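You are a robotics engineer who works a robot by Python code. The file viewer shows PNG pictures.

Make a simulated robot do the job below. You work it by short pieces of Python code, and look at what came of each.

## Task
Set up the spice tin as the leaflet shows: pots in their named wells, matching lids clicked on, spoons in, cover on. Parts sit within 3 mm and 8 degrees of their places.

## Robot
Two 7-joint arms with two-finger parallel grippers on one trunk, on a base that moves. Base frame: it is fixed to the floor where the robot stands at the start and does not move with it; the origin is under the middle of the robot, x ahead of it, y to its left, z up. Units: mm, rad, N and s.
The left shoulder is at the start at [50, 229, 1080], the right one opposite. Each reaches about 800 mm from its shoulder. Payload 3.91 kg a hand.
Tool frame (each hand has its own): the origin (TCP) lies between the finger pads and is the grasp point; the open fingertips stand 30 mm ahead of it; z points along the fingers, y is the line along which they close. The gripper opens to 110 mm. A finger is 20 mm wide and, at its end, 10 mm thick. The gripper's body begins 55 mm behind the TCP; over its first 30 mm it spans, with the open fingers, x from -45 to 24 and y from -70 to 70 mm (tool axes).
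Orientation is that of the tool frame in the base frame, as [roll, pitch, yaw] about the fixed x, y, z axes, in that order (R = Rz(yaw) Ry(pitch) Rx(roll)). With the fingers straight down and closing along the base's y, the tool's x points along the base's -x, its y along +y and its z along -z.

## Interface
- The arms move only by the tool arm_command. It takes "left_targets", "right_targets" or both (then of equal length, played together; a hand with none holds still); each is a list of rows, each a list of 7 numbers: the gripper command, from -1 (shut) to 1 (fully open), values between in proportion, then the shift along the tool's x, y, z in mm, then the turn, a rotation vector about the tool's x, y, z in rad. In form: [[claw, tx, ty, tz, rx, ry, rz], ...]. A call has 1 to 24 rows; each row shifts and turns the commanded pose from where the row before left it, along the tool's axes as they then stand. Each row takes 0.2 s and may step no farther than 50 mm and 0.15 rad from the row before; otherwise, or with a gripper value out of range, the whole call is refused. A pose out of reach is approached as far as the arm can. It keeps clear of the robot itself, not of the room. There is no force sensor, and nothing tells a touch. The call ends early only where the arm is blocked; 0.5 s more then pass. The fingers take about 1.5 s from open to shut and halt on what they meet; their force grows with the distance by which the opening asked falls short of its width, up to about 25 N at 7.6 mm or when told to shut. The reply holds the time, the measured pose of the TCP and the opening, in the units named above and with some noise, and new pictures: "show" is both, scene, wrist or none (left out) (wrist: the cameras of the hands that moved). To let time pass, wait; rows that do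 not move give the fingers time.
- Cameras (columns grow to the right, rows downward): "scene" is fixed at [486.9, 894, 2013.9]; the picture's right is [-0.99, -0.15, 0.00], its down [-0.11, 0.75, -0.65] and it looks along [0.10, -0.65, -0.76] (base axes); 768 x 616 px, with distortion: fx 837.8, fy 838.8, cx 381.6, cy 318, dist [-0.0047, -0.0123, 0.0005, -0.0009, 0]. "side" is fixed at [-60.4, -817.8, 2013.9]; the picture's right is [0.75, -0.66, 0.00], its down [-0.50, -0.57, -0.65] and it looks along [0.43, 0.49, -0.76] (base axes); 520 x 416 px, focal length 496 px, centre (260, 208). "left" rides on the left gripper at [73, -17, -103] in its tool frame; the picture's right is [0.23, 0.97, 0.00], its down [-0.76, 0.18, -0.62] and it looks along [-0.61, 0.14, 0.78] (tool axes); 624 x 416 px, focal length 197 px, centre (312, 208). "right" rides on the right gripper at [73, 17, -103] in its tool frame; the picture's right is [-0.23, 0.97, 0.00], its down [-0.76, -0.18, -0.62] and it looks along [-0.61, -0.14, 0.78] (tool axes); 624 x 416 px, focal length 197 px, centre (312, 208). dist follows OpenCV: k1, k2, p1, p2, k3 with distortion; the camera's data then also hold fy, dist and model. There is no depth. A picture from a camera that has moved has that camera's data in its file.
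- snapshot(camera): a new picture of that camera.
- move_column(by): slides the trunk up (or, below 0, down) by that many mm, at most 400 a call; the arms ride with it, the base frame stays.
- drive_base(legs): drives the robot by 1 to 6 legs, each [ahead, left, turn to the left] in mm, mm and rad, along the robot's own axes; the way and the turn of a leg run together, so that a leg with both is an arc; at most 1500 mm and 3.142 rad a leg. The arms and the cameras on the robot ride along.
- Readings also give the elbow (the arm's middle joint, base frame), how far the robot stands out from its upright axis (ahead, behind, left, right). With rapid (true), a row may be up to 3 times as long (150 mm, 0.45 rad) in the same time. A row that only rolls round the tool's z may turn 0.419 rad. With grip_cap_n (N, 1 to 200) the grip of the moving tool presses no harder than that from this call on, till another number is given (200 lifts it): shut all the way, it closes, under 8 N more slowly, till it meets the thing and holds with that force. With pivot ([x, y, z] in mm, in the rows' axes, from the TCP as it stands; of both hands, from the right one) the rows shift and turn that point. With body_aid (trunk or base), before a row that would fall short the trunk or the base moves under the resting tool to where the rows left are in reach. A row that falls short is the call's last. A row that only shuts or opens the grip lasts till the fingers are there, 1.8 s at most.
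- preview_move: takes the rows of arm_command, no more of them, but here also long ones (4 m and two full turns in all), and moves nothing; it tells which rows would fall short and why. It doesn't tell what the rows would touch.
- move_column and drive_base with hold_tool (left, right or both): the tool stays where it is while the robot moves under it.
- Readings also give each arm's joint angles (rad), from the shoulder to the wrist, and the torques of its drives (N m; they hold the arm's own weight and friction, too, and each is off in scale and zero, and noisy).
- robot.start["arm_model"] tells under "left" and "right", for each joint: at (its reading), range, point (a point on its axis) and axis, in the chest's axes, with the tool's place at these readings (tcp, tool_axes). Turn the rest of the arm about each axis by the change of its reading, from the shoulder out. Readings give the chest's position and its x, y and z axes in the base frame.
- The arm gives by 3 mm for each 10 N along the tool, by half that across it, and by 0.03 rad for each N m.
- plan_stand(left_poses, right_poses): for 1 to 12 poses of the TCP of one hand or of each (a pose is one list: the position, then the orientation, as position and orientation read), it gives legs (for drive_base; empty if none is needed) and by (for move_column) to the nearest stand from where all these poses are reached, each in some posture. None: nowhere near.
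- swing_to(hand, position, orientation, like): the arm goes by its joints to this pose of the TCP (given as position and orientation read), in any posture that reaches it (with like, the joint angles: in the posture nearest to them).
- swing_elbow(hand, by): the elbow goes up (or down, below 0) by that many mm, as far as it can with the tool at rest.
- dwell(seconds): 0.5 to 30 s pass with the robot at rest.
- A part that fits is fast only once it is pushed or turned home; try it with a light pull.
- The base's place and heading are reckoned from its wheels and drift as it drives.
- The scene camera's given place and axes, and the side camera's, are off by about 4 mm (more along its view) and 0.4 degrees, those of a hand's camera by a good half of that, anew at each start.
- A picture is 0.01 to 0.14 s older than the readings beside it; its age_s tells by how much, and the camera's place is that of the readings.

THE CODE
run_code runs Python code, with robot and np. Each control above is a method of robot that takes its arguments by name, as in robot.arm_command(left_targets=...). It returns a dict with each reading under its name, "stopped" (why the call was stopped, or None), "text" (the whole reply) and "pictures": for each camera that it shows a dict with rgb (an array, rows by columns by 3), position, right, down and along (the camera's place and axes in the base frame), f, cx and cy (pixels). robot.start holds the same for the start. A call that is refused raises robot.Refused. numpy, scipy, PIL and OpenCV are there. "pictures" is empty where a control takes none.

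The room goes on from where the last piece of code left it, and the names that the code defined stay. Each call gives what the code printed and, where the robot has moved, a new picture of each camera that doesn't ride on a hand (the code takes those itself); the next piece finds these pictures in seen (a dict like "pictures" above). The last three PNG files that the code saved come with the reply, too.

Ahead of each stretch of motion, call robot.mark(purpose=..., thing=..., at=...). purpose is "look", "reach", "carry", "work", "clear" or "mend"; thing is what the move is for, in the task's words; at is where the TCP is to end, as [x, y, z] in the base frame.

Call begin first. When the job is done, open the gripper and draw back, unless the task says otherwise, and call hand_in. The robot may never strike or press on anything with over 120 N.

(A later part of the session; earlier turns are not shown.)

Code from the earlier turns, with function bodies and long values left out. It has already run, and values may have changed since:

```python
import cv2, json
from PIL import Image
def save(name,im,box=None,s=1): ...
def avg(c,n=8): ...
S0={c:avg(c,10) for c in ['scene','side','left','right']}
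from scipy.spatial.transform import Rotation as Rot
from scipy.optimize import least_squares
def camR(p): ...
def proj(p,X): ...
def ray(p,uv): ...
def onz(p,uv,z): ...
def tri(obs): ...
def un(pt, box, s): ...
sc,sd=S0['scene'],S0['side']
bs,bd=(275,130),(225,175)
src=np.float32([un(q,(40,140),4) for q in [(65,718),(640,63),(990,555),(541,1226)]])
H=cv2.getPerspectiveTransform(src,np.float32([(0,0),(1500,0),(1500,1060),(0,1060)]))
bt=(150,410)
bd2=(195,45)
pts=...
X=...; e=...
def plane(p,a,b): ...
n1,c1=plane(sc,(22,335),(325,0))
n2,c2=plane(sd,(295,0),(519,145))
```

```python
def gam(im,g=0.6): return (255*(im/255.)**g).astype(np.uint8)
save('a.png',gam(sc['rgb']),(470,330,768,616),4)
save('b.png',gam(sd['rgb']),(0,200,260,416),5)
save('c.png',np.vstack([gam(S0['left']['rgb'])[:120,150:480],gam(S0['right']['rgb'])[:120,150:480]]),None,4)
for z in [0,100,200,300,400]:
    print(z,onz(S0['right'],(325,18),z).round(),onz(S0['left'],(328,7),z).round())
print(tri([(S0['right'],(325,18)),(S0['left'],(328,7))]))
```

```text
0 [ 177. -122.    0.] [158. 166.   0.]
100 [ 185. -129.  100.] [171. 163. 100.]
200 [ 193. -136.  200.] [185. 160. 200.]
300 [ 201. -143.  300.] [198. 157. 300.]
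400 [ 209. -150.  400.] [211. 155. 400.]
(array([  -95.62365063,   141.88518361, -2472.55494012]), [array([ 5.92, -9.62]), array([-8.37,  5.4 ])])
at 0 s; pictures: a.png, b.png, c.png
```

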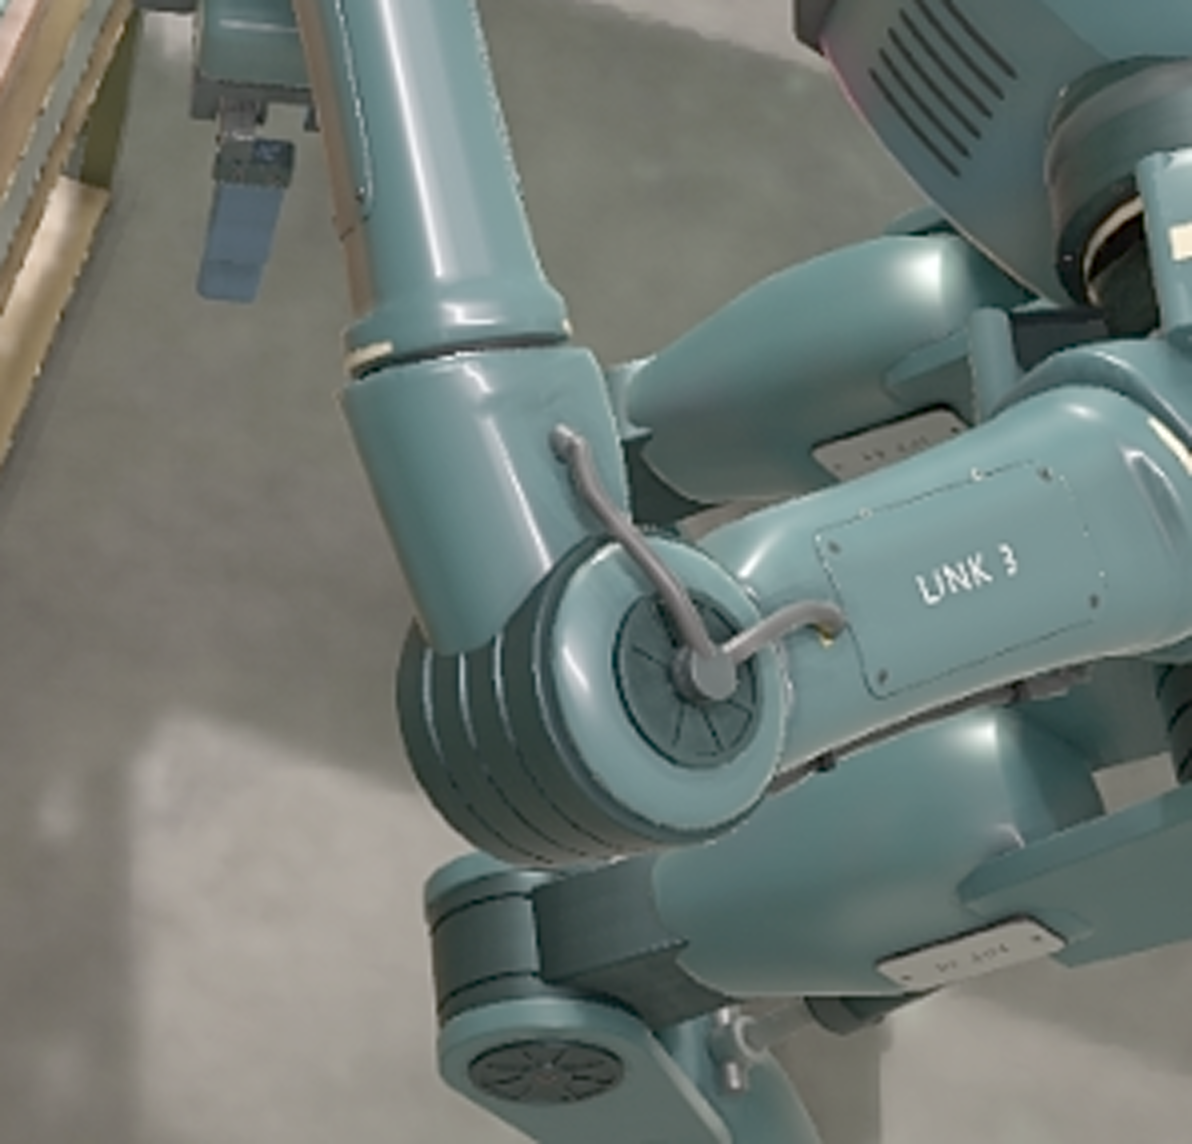

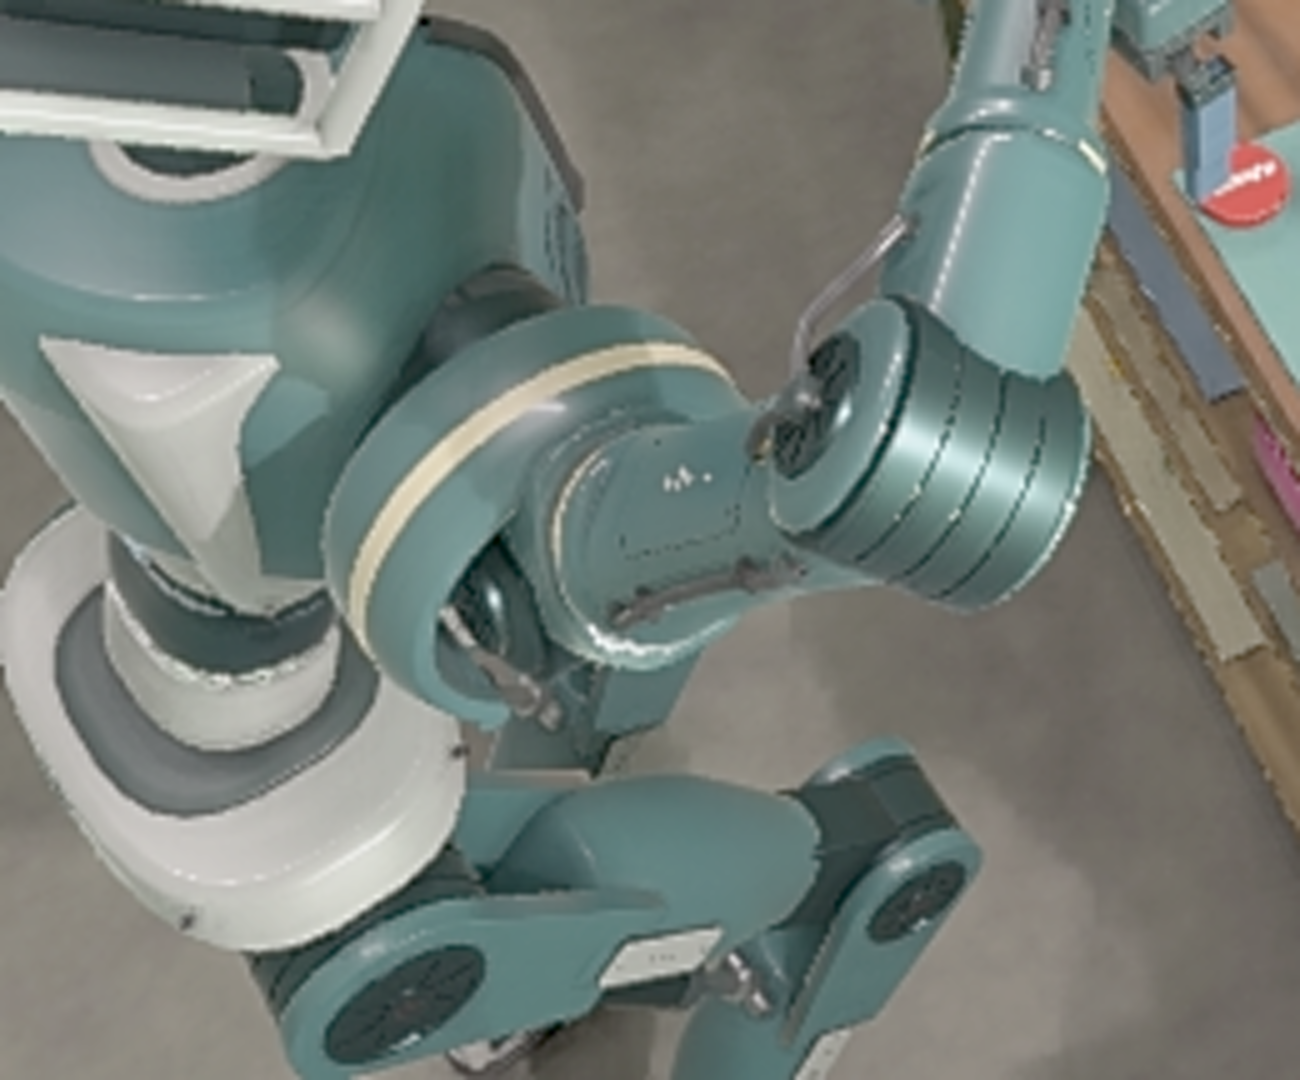

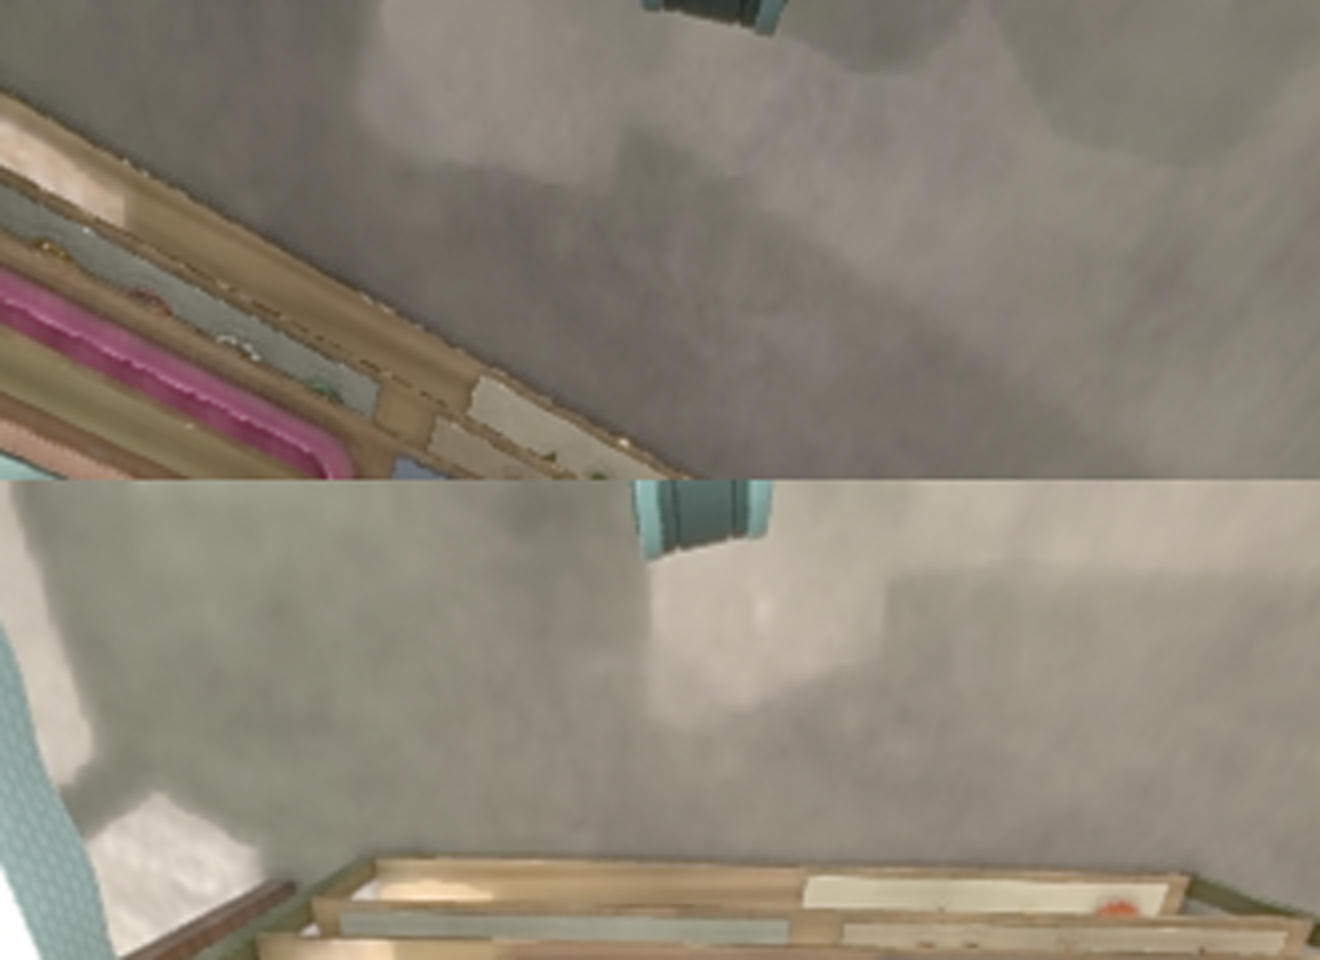

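```python
AM=robot.start['arm_model']
def rotax(a,t):
    a=np.array(a,float);a/=np.linalg.norm(a); K=np.array([[0,-a[2],a[1]],[a[2],0,-a[0]],[-a[1],a[0],0]])
    return np.eye(3)+np.sin(t)*K+(1-np.cos(t))*K@K
def fk(h,q,full=False):
    m=AM[h]; R=np.eye(3); t=np.zeros(3); pts=[];axs=[]
    for i in range(7):
        p=np.array(m['point'][i]); Ri=rotax(m['axis'][i],q[i]-m['at'][i])
        pts.append(R@p+t); axs.append(R@np.array(m['axis'][i]))
        t=R@(p-Ri@p)+t; R=R@Ri
    P_=R@np.array(m['tcp'])+t; RR=R@np.array(m['tool_axes']).T
    return (P_,RR,np.array(pts),np.array(axs)) if full else (P_,RR)
def ik(h,P_,RR,q0,it=60,mid=0.05):
    rg=np.array(AM[h]['range']); q=np.array(q0,float); c=rg.mean(1); w=(rg[:,1]-rg[:,0])/2
    for k in range(it):
        p,R,pts,axs=fk(h,q,True)
        e=np.r_[(P_-p)/300,Rot.from_matrix(RR@R.T).as_rotvec()]
        J=np.vstack([np.cross(axs,p-pts).T/300,axs.T])
        Jp=J.T@np.linalg.inv(J@J.T+1e-3*np.eye(6))
        g=-((q-c)/w)**5*mid*4 if k<it-10 else np.zeros(7)
        dq=Jp@e+(np.eye(7)-Jp@J)@g
        dq*=min(1,0.4/max(1e-9,np.abs(dq).max()))
        q=np.clip(q+dq,rg[:,0],rg[:,1])
    p,R=fk(h,q)
    return q,np.linalg.norm(P_-p),np.linalg.norm(Rot.from_matrix(RR@R.T).as_rotvec())
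TA=np.radians(-14.0)
def uv2xy(u,v): return np.array([u*np.cos(TA)-v*np.sin(TA),u*np.sin(TA)+v*np.cos(TA)])
def xy2uv(p): return np.array([p[0]*np.cos(TA)+p[1]*np.sin(TA),-p[0]*np.sin(TA)+p[1]*np.cos(TA)])
def Rz(a): return rotax([0,0,1],a)
def Rdown(psi): # psi: base direction of tool -x (where the hand camera looks)
    return Rz(psi)@np.diag([-1.,1,-1])
T={'green':(826,0,855),'white':(526,-447,855),'sp1':(520,-280,880),'sp3':(520,-400,880),'cover':(696,-310,860),'lidw':(819,-142,845),'lidr':(510,0,845),'tinC':(711,474,870),'tinCup':(711,474,960),'sockL':(765,555,890),'sockLup':(765,555,960),'sockM':(801,478,890)}
for h,hd,bu,bv in [('left',-50,170,22),('left',-35,175,-10),('left',-65,175,70),('right',50,170,240)]:
    hd_=np.radians(hd)+TA; b=np.r_[uv2xy(bu,bv),1081]
    print(h,hd,b.round())
    for k,t in T.items():
        X=Rz(-hd_)@(np.r_[uv2xy(*t[:2]),t[2]]-b)
        sh=np.array(AM[h]['point'][1]); psi=np.arctan2(*(X-sh)[1::-1])
        q,e1,e2=ik(h,X,Rdown(psi),AM[h]['at'])
        print('  ',k,X.round(),round(np.linalg.norm(X+[0,0,190]-sh)),q.round(2),round(e1,1),round(e2,3),fk(h,q,True)[2][3].round())
```

```text
left -50 [ 170.  -20. 1081.]
   green [ 439.  488. -226.] 469 [ 1.4   1.33 -1.47  1.53 -1.61  1.5  -2.36] 0.0 0.0 [141. 526. -14.]
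   white [ 588.  -29. -226.] 598 [ 1.52 -0.17 -1.63  0.55 -1.55  1.5  -2.86] 0.0 0.0 [351. 156. -16.]
   sp1 [ 456.   74. -201.] 435 [ 1.67  0.45 -1.73  1.69 -1.5   1.44 -2.28] 0.0 0.0 [336. 347.  25.]
   sp3 [ 548.   -3. -201.] 550 [ 1.61  0.07 -1.69  1.04 -1.48  1.49 -2.62] 0.0 0.0 [360. 231.  10.]
   cover [ 592.  190. -221.] 545 [ 1.57  0.45 -1.67  1.07 -1.52  1.48 -2.6 ] 0.0 0.0 [337. 347.  -4.]
   lidw [ 543.  392. -236.] 521 [ 1.5   0.92 -1.62  1.23 -1.58  1.47 -2.51] 0.0 0.0 [253. 464. -14.]
   lidr [ 235.  246. -236.] 192 [ 1.24  1.37 -1.48  2.51 -1.81  1.52 -1.78] 40.0 0.126 [128. 529. -24.]
   tinC [   1.  705. -211.] 479 [ 1.24  2.37 -1.68  1.47 -1.29  1.26 -2.43] 0.0 0.0 [-149.  459.   65.]
   tinCup [   1.  705. -121.] 483 [ 1.18  2.43 -1.43  1.45 -1.26  1.49 -2.44] 0.0 0.0 [-153.  447.   88.]
   sockL [ -26.  798. -191.] 574 [ 1.38  2.11 -1.64  0.83 -1.34  1.46 -2.73] 0.0 0.0 [-89. 506.  26.]
   sockLup [ -26.  798. -121.] 579 [ 1.15  2.12 -1.43  0.79 -1.26  1.57 -2.76] 0.0 0.0 [-82. 503.  63.]
   sockM [  56.  776. -191.] 548 [ 1.25  2.08 -1.57  1.05 -1.3   1.41 -2.63] 0.0 0.0 [-76. 510.  42.]
left -35 [ 167.  -52. 1081.]
   green [ 528.  382. -226.] 503 [ 1.53  0.97 -1.62  1.34 -1.58  1.48 -2.46] 0.0 0.0 [242. 473.  -9.]
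   white [ 538. -157. -226.] 623 [ 1.5  -0.4  -1.54  0.03 -1.65  1.51 -3.  ] 155.4 0.371 [327.  89. -19.]
   sp1 [ 437.  -23. -201.] 462 [ 1.67  0.18 -1.73  1.56 -1.47  1.43 -2.35] 0.0 0.0 [357. 264.  28.]
   sp3 [ 506. -122. -201.] 576 [ 1.59 -0.25 -1.66  0.82 -1.49  1.52 -2.73] 0.0 0.0 [345. 132.   4.]
   cover [ 599.   53. -221.] 577 [ 1.55  0.08 -1.66  0.8  -1.52  1.49 -2.73] 0.0 0.0 [360. 235.  -8.]
   lidw [ 603.  261. -236.] 556 [ 1.52  0.54 -1.65  0.99 -1.55  1.46 -2.64] 0.0 0.0 [325. 372. -14.]
   lidr [ 269.  200. -236.] 225 [ 1.45  1.09 -1.67  2.51 -1.76  1.5  -1.83] 1.7 0.005 [210. 494. -21.]
   tinC [ 161.  704. -211.] 488 [ 1.12  2.04 -1.48  1.42 -1.32  1.3  -2.44] 0.0 0.0 [-59. 514.  55.]
   tinCup [ 161.  704. -121.] 493 [ 0.96  2.11 -1.17  1.4  -1.25  1.48 -2.47] 0.0 0.0 [-63. 504.  89.]
   sockL [ 159.  801. -191.] 583 [ 1.15  1.76 -1.36  0.75 -1.37  1.49 -2.77] 0.0 0.0 [ 17. 537.  20.]
   sockLup [ 159.  801. -121.] 587 [ 0.79  1.79 -0.88  0.7  -1.41  1.64 -2.79] 0.0 0.0 [ 22. 535.  46.]
   sockM [ 233.  759. -191.] 560 [ 1.13  1.72 -1.26  0.95 -1.45  1.5  -2.66] 0.0 0.0 [ 29. 538.  17.]
left -65 [ 187.   26. 1081.]
   green [ 339.  560. -226.] 441 [ 1.1   1.67 -1.26  1.66 -1.54  1.41 -2.29] 0.0 0.0 [ 42. 539.  11.]
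   white [ 617.  100. -226.] 583 [ 1.54  0.14 -1.65  0.75 -1.53  1.49 -2.76] 0.0 0.0 [359. 253. -12.]
   sp1 [ 463.  165. -201.] 418 [ 1.65  0.7  -1.71  1.77 -1.53  1.47 -2.24] 0.0 0.0 [298. 415.  18.]
   sp3 [ 572.  114. -201.] 534 [ 1.61  0.34 -1.69  1.15 -1.49  1.49 -2.56] 0.0 0.0 [348. 314.  11.]
   cover [ 565.  312. -221.] 522 [ 1.56  0.76 -1.65  1.23 -1.55  1.48 -2.52] 0.0 0.0 [289. 428.  -5.]
   lidw [ 464.  494. -236.] 494 [ 1.41  1.25 -1.51  1.39 -1.6   1.48 -2.43] 0.0 0.0 [166. 517. -17.]
   lidr [ 205.  274. -236.] 168 [ 1.    1.62 -1.3   2.51 -1.83  1.43 -1.73] 72.4 0.217 [ 56. 540.   2.]
   tinC [-140.  657. -211.] 468 [ 1.01  2.57 -1.95  1.53 -0.96  1.   -2.52] 24.7 0.057 [-166.  413.  126.]
   tinCup [-140.  657. -121.] 473 [ 1.41  2.57 -1.45  1.55 -1.42  1.63 -2.36] 89.6 0.199 [-196.  414.   42.]
   sockL [-190.  740. -191.] 564 [ 1.44  2.46 -1.7   0.92 -1.36  1.46 -2.68] 0.0 0.0 [-176.  441.   27.]
   sockLup [-190.  740. -121.] 569 [ 1.3   2.46 -1.56  0.88 -1.31  1.58 -2.71] 0.0 0.0 [-170.  440.   61.]
   sockM [-105.  740. -191.] 534 [ 1.35  2.42 -1.69  1.15 -1.31  1.4  -2.58] 0.0 0.0 [-165.  449.   45.]
right 50 [ 223.  192. 1081.]
   green [ 238. -657. -226.] 469 [-0.69  1.12  1.02  1.53  1.2  -1.81  0.72] 0.0 0.0 [ -19. -515. -100.]
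   white [-297. -714. -226.] 598 [-1.15  0.73  2.15  0.56  0.72 -1.72  0.19] 24.5 0.059 [-155. -449.  -79.]
   sp1 [-173. -602. -201.] 435 [-1.14  0.26  1.84  1.69  1.16 -1.97  0.77] 0.0 0.0 [-220. -326. -120.]
   sp3 [-265. -679. -201.] 550 [-1.15  0.53  2.03  1.03  0.88 -1.9   0.4 ] 0.6 0.002 [-190. -401.  -97.]
   cover [ -83. -756. -221.] 545 [-0.88  0.83  1.8   1.07  0.76 -1.93  0.36] 0.0 0.0 [-103. -470. -122.]
   lidw [ 125. -743. -236.] 521 [-0.72  1.01  1.27  1.23  1.01 -1.84  0.52] 0.0 0.0 [ -42. -502. -115.]
   lidr [  35. -415. -236.] 192 [ 0.2   2.57 -1.7   2.51  1.29 -0.14  1.82] 48.1 0.072 [  -1. -415.  244.]
   tinC [ 527. -264. -211.] 479 [-1.11  2.51  0.76  1.47  2.03 -1.12  0.66] 0.0 0.0 [ 288. -401.  101.]
   tinCup [ 527. -264. -121.] 483 [-0.98  2.48  0.86  1.45  2.08 -1.33  0.64] 0.0 0.0 [ 269. -406.  130.]
   sockL [ 624. -253. -191.] 574 [-1.15  2.57  0.86  0.93  2.17 -1.28  0.38] 107.1 0.219 [ 300. -385.   97.]
   sockLup [ 624. -253. -121.] 578 [-1.15  2.57  1.01  0.87  2.09 -1.47  0.38] 89.1 0.184 [ 300. -384.  100.]
   sockM [ 588. -330. -191.] 547 [-1.15  2.57  0.72  1.06  2.2  -1.23  0.43] 18.2 0.035 [ 300. -387.   95.]
at 0 s; pictures: none, as the robot has not moved
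```

```python
def ortho(p,c,z,half,s=5,ang=0.0):
    # top view of plane z; image right = -v' , image up = +u' (as the robot sees the table)
    n=int(2*half*s); g=(np.arange(n)+.5)/s-half
    A,B=np.meshgrid(g,g)
    e1=np.array([np.sin(ang),-np.cos(ang)]); e2=np.array([-np.cos(ang),-np.sin(ang)])
    XY=np.array(c[:2])+A[...,None]*e1+B[...,None]*e2
    X=np.concatenate([XY,np.full(A.shape+(1,),z)],-1).reshape(-1,3)
    uv=proj(p,X).reshape(n,n,2).astype(np.float32)
    return cv2.remap(p['rgb'],uv[...,0],uv[...,1],cv2.INTER_CUBIC)
def circ(c,r,n=90,a0=0,a1=2*np.pi):
    t=np.linspace(a0,a1,n); return np.stack([c[0]+r*np.cos(t),c[1]+r*np.sin(t),np.full(n,c[2])],1)
def over(p,box,s,curves,name=None,g=1.0):
    im=p['rgb'][box[1]:box[3],box[0]:box[2]]
    if g!=1: im=gam(im,g)
    im=cv2.resize(np.ascontiguousarray(im),None,fx=s,fy=s,interpolation=cv2.INTER_CUBIC)
    for X in curves:
        col=(255,0,255)
        if isinstance(X,tuple): X,col=X
        uv=(proj(p,X)-np.array(box[:2])+.5)*s-.5
        for q in uv:
            if np.all(np.abs(q)<1e4): cv2.circle(im,(int(round(q[0])),int(round(q[1]))),1,col,-1)
    if name: Image.fromarray(im).save(name)
    return im
def fitc(p,uvs,z):
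    X=onz(p,uvs,z)[:,:2]
    r=least_squares(lambda a:np.linalg.norm(X-a[:2],axis=1)-a[2],np.r_[X.mean(0),50])
    return r.x.round(1),np.abs(r.fun).max().round(2)
rim=[un(q,bt,7) for q in [(620,97),(370,165),(165,340),(68,600),(120,830),(300,985),(540,1037),(800,975),(1040,760),(1122,520),(1080,320),(935,172)]]
rimd=[un(q,bd2,6) for q in [(270,308),(150,333),(62,430),(453,420),(400,342)]]
for z in [865,870,875,880,885,890]: print(z,fitc(sc,rim,z),fitc(sd,rimd,z))
W0={'cardamom':(484,412),'ginger':(791,393),'cloves':(307,662),'pepper':(627,642),'nutmeg':(946,622),'fennel':(450,908),'cinnamon':(779,884),'s1':(642,261),'s2':(266,467),'s3':(230,858)}
for k,q in W0.items():
    X=onz(sc,un(q,bt,7),826 if k[0]!='s' else 832); print(k,X.round(1),xy2uv(X).round(1))
Image.fromarray(ortho(sc,(805,288),826,140,4,TA)).save('a.png')
Image.fromarray(ortho(sc,(660,-260),863,200,3,TA)).save('b.png')
Image.fromarray(ortho(sc,(620,-240),826,220,3,TA)).save('c.png')
```

```text
865 (array([805.6, 285.4, 116. ]), np.float64(1.59)) (array([813.5, 293.3, 117.8]), np.float64(1.31))
870 (array([804.2, 288. , 115.5]), np.float64(1.58)) (array([809.7, 288.5, 117.3]), np.float64(1.3))
875 (array([802.8, 290.7, 115. ]), np.float64(1.57)) (array([805.9, 283.6, 116.7]), np.float64(1.29))
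880 (array([801.4, 293.3, 114.5]), np.float64(1.57)) (array([802.1, 278.8, 116.2]), np.float64(1.29))
885 (array([800.1, 296. , 114. ]), np.float64(1.56)) (array([798.3, 274. , 115.7]), np.float64(1.28))
890 (array([798.7, 298.6, 113.4]), np.float64(1.55)) (array([794.5, 269.1, 115.2]), np.float64(1.28))
cardamom [851.  236.6 826. ] [768.4 435.5]
ginger [781.8 221.3 826. ] [705.  403.9]
cloves [872.8 304.7 826. ] [773.2 506.8]
pepper [803.  289.4 826. ] [709.2 475. ]
nutmeg [733.1 274.  826. ] [645.1 443.2]
fennel [824.7 357.6 826. ] [713.7 546.5]
cinnamon [755.1 341.7 826. ] [650.1 514.2]
s1 [823.4 195.2 832. ] [751.7 388.6]
s2 [894.6 261.2 832. ] [804.8 469.9]
s3 [873.7 356.  832. ] [761.6 556.8]
at 0 s; pictures: a.png, b.png, c.png
```

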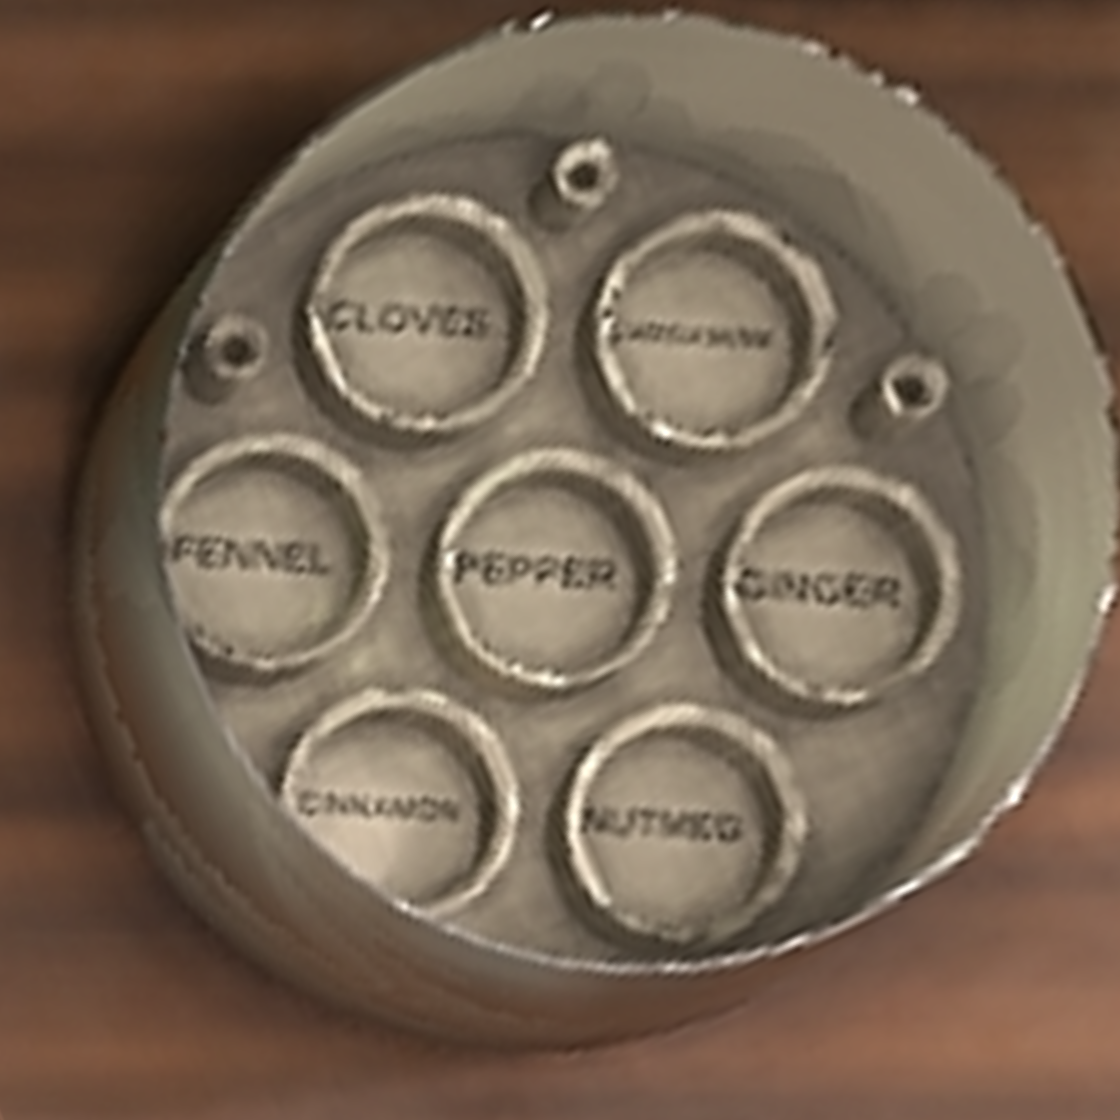

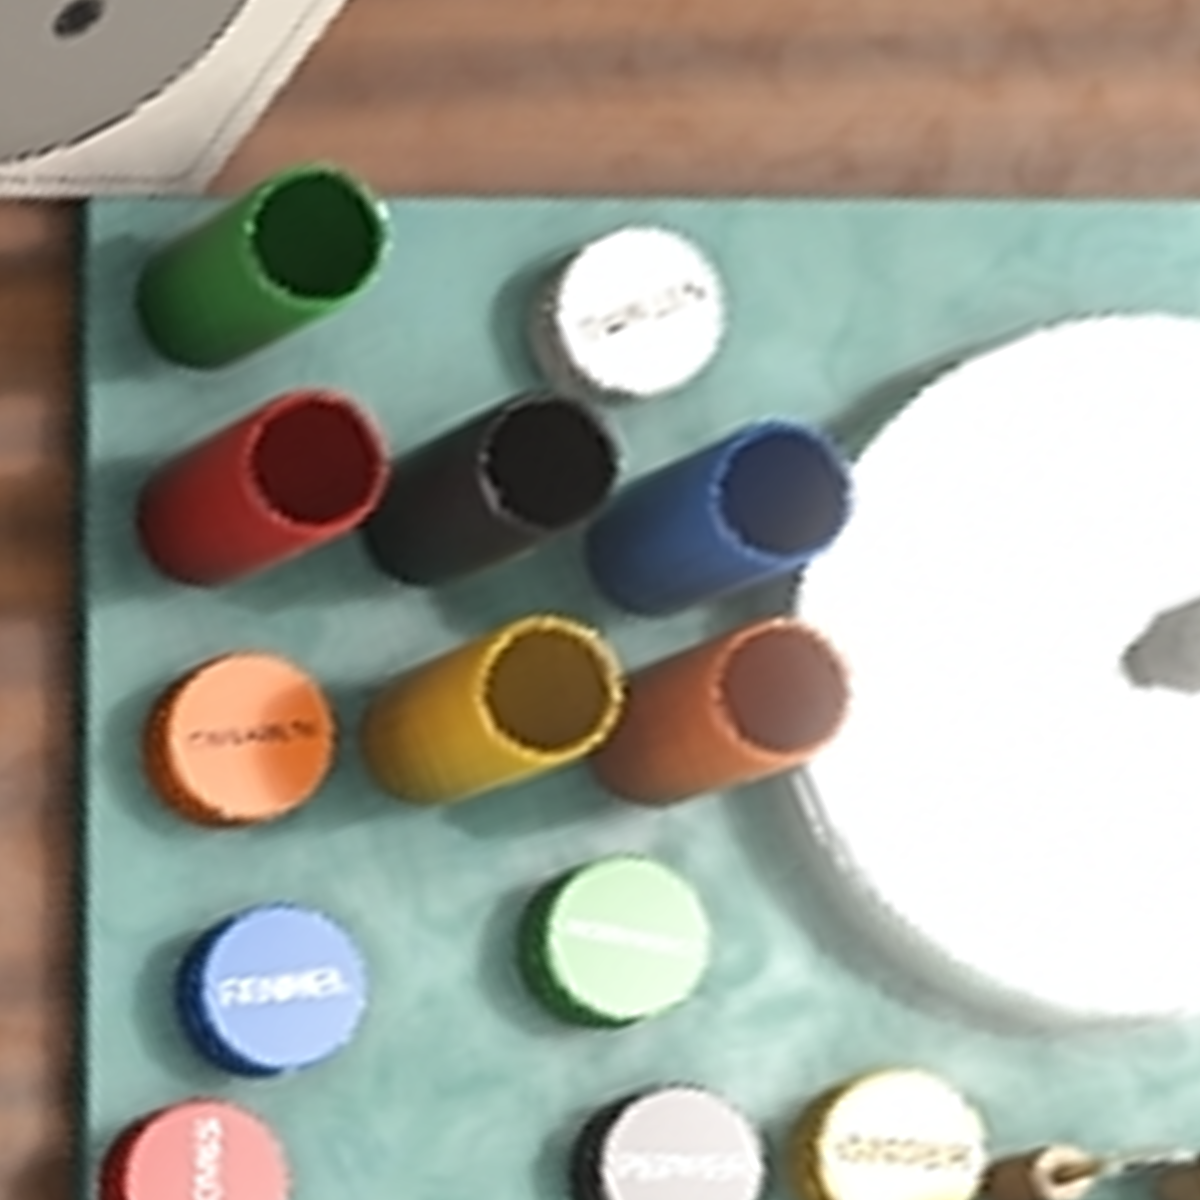

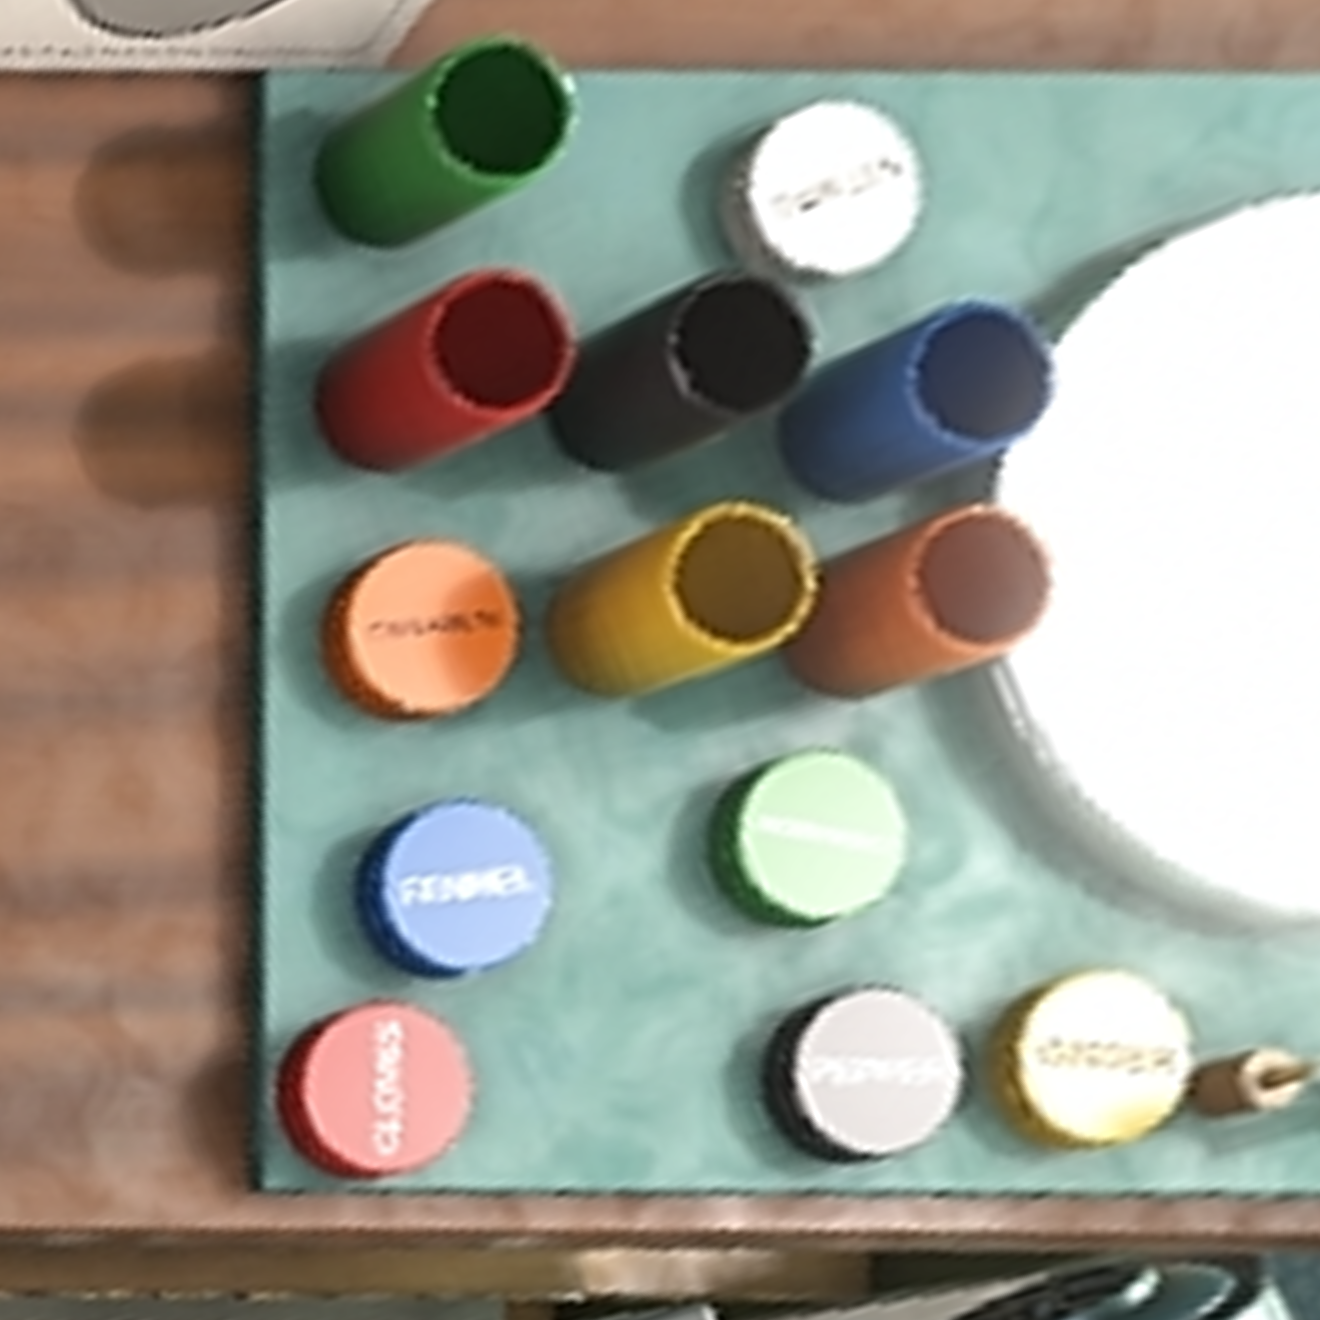

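```python
def symtri(a,b):
    r=least_squares(lambda X:np.r_[proj(sc,X)[0]-a,proj(sd,X*[1,-1,1])[0]-b],[200,150,450]); return r.x.round(),r.fun.round(1)
print('knee disc',symtri(un((545,1070),(470,330),4),un((920,900),(0,200),5)))
print('plate',symtri(un((970,955),(470,330),4),un((660,957),(0,200),5)))
for y in [-200,-230,-260]:
    d=ray(sd,un((405,1003),(0,200),5))[0]; t=(y-sd['position'][1])/d[1]; print('hip',(sd['position']+t*d).round())
# cabinet front: tray corners seen by both hand cameras
L,Rr=S0['left'],S0['right']
for k,a,b in [('tray cream R',(708,275),(893,199)),('tray cream L',(540,187),(703,198)),('blue L',(497,230),(738,242)),('blue R',(731,346),(997,246)),('pink end',(478,235),(719,254)),('matC',(374,257),(774,292))]:
    X,e=tri([(L,un(a,(0,0),2)),(Rr,un(b,(0,0),2))]); print(k,X.round(),xy2uv(X).round(),e)
print('flower',tri([(sc,(545,135)),(Rr,(78,141))]))
print('marigold',tri([(sc,(664,194)),(Rr,(38,2))]))
for uv in [(150,134),(250,132),(400,138),(600,141)]: print('edge',xy2uv(onz(Rr,uv,812)).round())
save('a.png',gam(sc['rgb'],.7),(0,0,400,400),3)
save('b.png',gam(sd['rgb'],.7),(260,0,520,300),4)
```

```text
knee disc (array([158., 201., 463.]), array([-0. ,  0.6, -0.5, -0.9]))
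plate (array([  7., 195., 625.]), array([-0. ,  0.8, -0.6, -1.1]))
hip [-107. -200.  771.]
hip [-105. -230.  831.]
hip [-102. -260.  892.]
tray cream R [644. 458.  45.] [514. 600.] [array([-0.13,  0.34]), array([ 0.05, -0.4 ])]
tray cream L [533. -42.  14.] [527.  88.] [array([ 0.07, -0.39]), array([0.02, 0.37])]
blue L [534. -43. 453.] [529.  87.] [array([ 0.09, -0.65]), array([0.04, 0.59])]
blue R [652. 440. 458.] [526. 584.] [array([ 0.04, -0.12]), array([-0.01,  0.14])]
pink end [553. -79. 441.] [556.  57.] [array([ 0.11, -0.87]), array([0.08, 0.78])]
matC [487. -76. 799.] [491.  44.] [array([-0.07,  0.76]), array([-0.05, -0.62])]
flower (array([ 324.57637223, -944.40481589,  664.26781337]), [array([0.22, 0.93]), array([-0.67,  0.6 ])])
marigold (array([  44.65762429, -769.66882662,  645.10496131]), [array([-7.38,  1.58]), array([-12.03, -11.35])])
edge [ 468. -489.]
edge [ 461. -268.]
edge [469.  64.]
edge [469. 517.]
at 0 s; pictures: a.png, b.png
```

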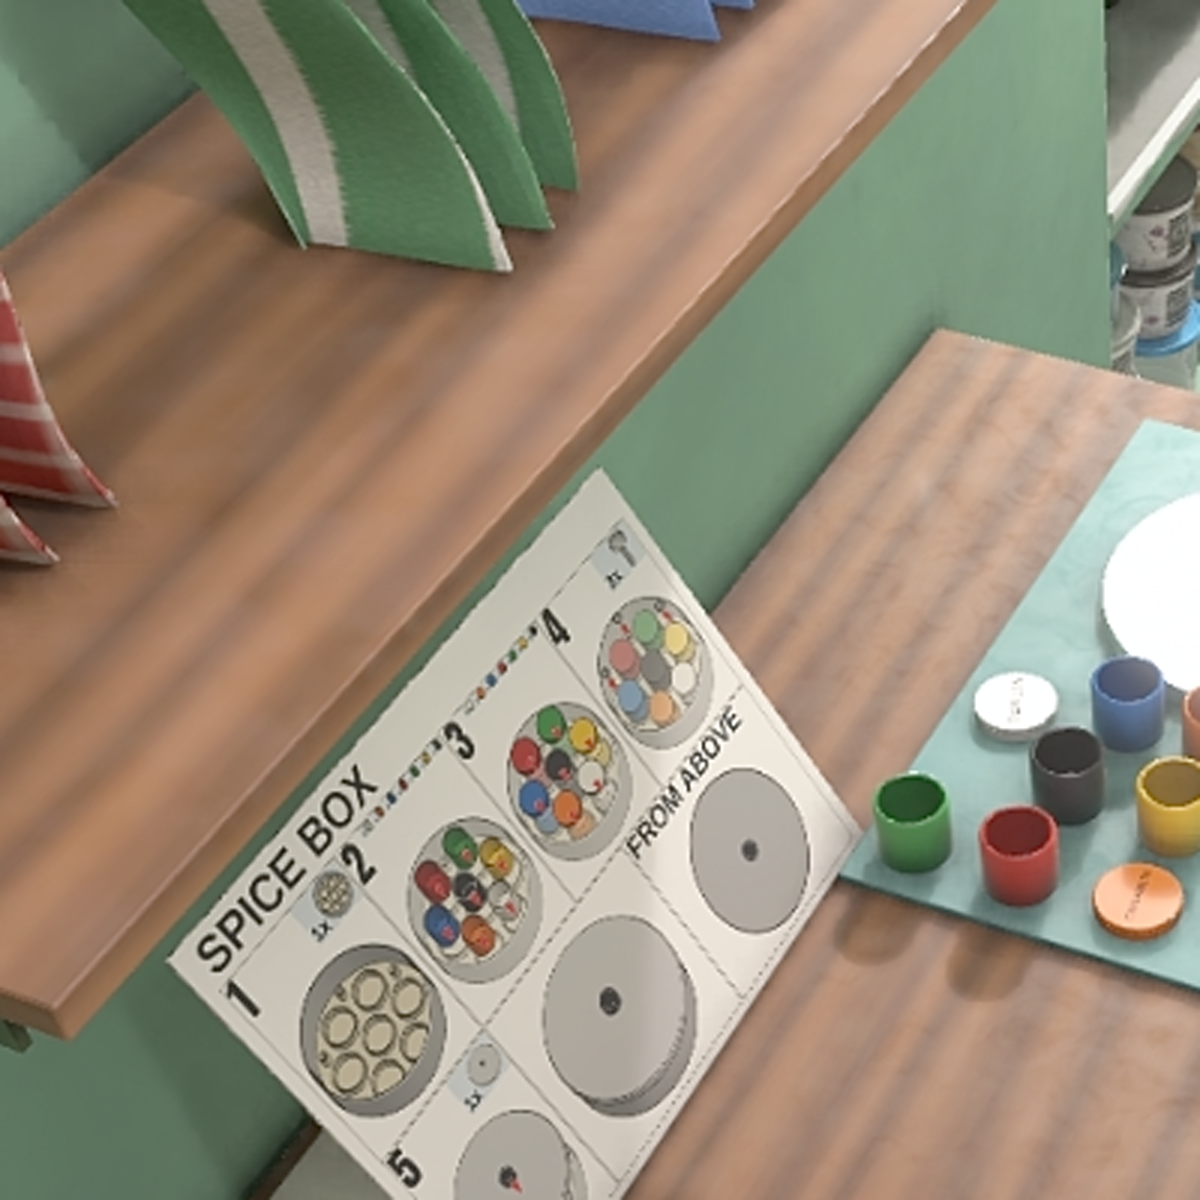

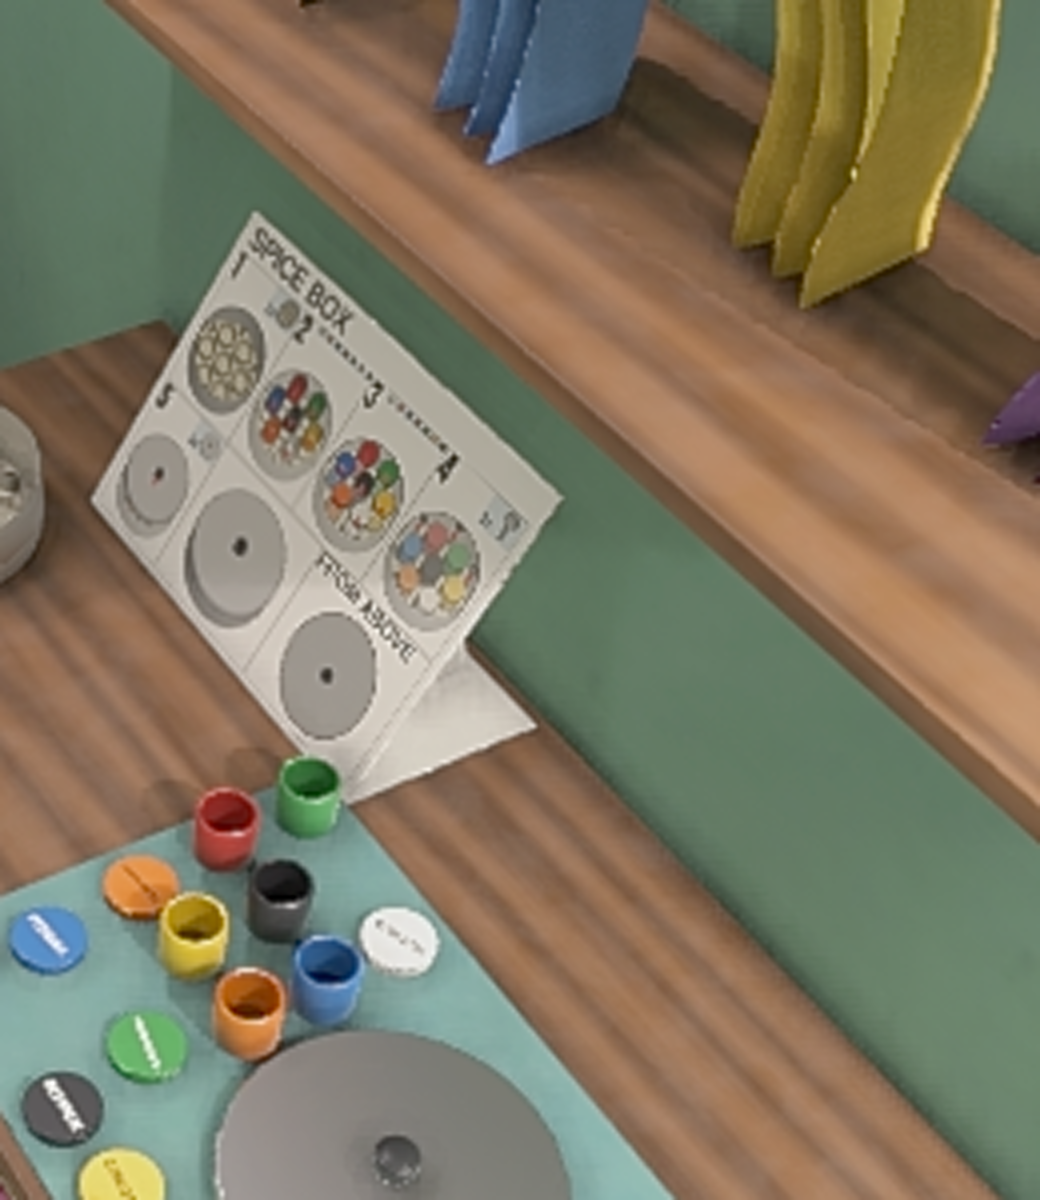

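```python
X,e=tri([(sc,un((718,41),(0,0),3)),(sd,un((436,108),(260,0),4))]); print('cloth',X.round(),xy2uv(X).round(),e)
for z in [1300,1330,1360,1390]:
    print(z,'back',xy2uv(onz(sc,un((190,97),(0,0),3),z)).round(),'front',xy2uv(onz(sc,un((55,1005),(0,0),3),z)).round(), xy2uv(onz(sc,un((960,5),(0,0),3),z)).round())
def toolcam(h,p,r):
    Rt=Rot.from_euler('xyz',r[h+'_orientation']).as_matrix(); t=np.array(r[h+'_position'])
    q=dict(p); q['position']=Rt.T@(p['position']-t)
    for k in ['right','down','along']: q[k]=Rt.T@p[k]
    return q
acc=[]
for i in range(10):
    r=robot.snapshot(camera='left'); q=toolcam('left',r['pictures']['left'],r); acc.append(np.r_[q['position'],q['right'],q['down'],q['along'],r['left_position'],r['left_orientation']])
acc=np.array(acc); np.set_printoptions(suppress=True,linewidth=160); print(acc.mean(0).round(4)); print(acc.std(0).round(4))
LT=dict(S0['left']); m=acc.mean(0); LT['position']=m[:3];LT['right']=m[3:6];LT['down']=m[6:9];LT['along']=m[9:12]
def seg(a,b,n=25): return np.linspace(a,b,n)
cur=[]
for s in [-1,1]:
    for x in [-10,10]:
        for y in [55,65]:
            cur.append(seg([x,s*y,30],[x,s*y,-30],13))
a=over(LT,(140,130,260,250),9,cur,g=.5); b=over(LT,(350,165,470,285),9,cur,g=.5)
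Image.fromarray(a).save('a.png');Image.fromarray(b).save('b.png')
save('c.png',np.hstack([gam(sc['rgb'][300:420,500:570],.6),gam(sd['rgb'][75:195,110:180],.6),gam(sc['rgb'][90:210,540:610],.6)]),None,7)
```

```text
cloth [ 851. -172. 1396.] [867.  39.] [array([-0.8, -1. ]), array([-0.51,  0.59])]
1300 back [1192.   51.] front [854. 591.] [ 853. -191.]
1330 back [1153.   91.] front [829. 608.] [ 828. -142.]
1360 back [1113.  130.] front [804. 624.] [803. -92.]
1390 back [1074.  169.] front [779. 641.] [778. -43.]
Traceback (most recent call last):
  File "code9", line 12, in <module>
    r=robot.snapshot(camera='left'); q=toolcam('left',r['pictures']['left'],r); acc.append(np.r_[q['position'],q['right'],q['down'],q['along'],r['left_position'],r['left_orientation']])
                                       ~~~~~~~^^^^^^^^^^^^^^^^^^^^^^^^^^^^^^^^
  File "code9", line 6, in toolcam
    Rt=Rot.from_euler('xyz',r[h+'_orientation']).as_matrix(); t=np.array(r[h+'_position'])
                            ~^^^^^^^^^^^^^^^^^^
KeyError: 'left_orientation'
at 0 s; pictures: none, as the robot has not moved
```

```python
np.set_printoptions(suppress=True,linewidth=160)
print({k:v for k,v in r.items() if k!='pictures'})
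acc=[]
for i in range(6):
    p=robot.snapshot(camera='left')['pictures']['left']; acc.append(np.r_[p['position'],p['right'],p['down'],p['along']])
print(np.array(acc))
LT=toolcam('left',S0['left'],robot.start); print({k:v for k,v in LT.items() if k!='rgb'})
def seg(a,b,n=25): return np.linspace(a,b,n)
cur=[]
for s in [-1,1]:
    for x in [-10,10]:
        for y in [55,65]:
            cur.append(seg([x,s*y,30],[x,s*y,-30],13))
a=over(LT,(140,130,260,250),9,cur,g=.5); b=over(LT,(350,165,470,285),9,cur,g=.5)
Image.fromarray(a).save('a.png');Image.fromarray(b).save('b.png')
save('c.png',np.hstack([gam(sc['rgb'][300:420,500:570],.6),gam(sd['rgb'][75:195,110:180],.6),gam(sc['rgb'][90:210,540:610],.6)]),None,7)
```

```text
{'stopped': None, 'text': 'taken', 'taken': ''}
[[ 316.1     132.1    1192.2      -0.2287    0.9735    0.0007    0.7611    0.1785    0.6235    0.6069    0.1431   -0.7818]
 [ 316.1     132.1    1192.2      -0.2287    0.9735    0.0007    0.7611    0.1785    0.6235    0.6069    0.1431   -0.7818]
 [ 316.1     132.1    1192.2      -0.2287    0.9735    0.0007    0.7611    0.1785    0.6235    0.6069    0.1431   -0.7818]
 [ 316.1     132.1    1192.2      -0.2287    0.9735    0.0007    0.7611    0.1785    0.6235    0.6069    0.1431   -0.7818]
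 [ 316.1     132.1    1192.2      -0.2287    0.9735    0.0007    0.7611    0.1785    0.6235    0.6069    0.1431   -0.7818]
 [ 316.1     132.1    1192.2      -0.2287    0.9735    0.0007    0.7611    0.1785    0.6235    0.6069    0.1431   -0.7818]]
{'position': array([  74.8435644 ,  -16.76598654, -101.19008135]), 'right': array([ 0.22617529,  0.97408908, -0.0012773 ]), 'down': array([-0.76156023,  0.17615658, -0.62360451]), 'along': array([-0.60726897,  0.14198935,  0.78171599]), 'f': 197.1, 'cx': 312.0, 'cy': 208.0, 'age_s': 0.044}
at 0 s; pictures: a.png, b.png, c.png
```

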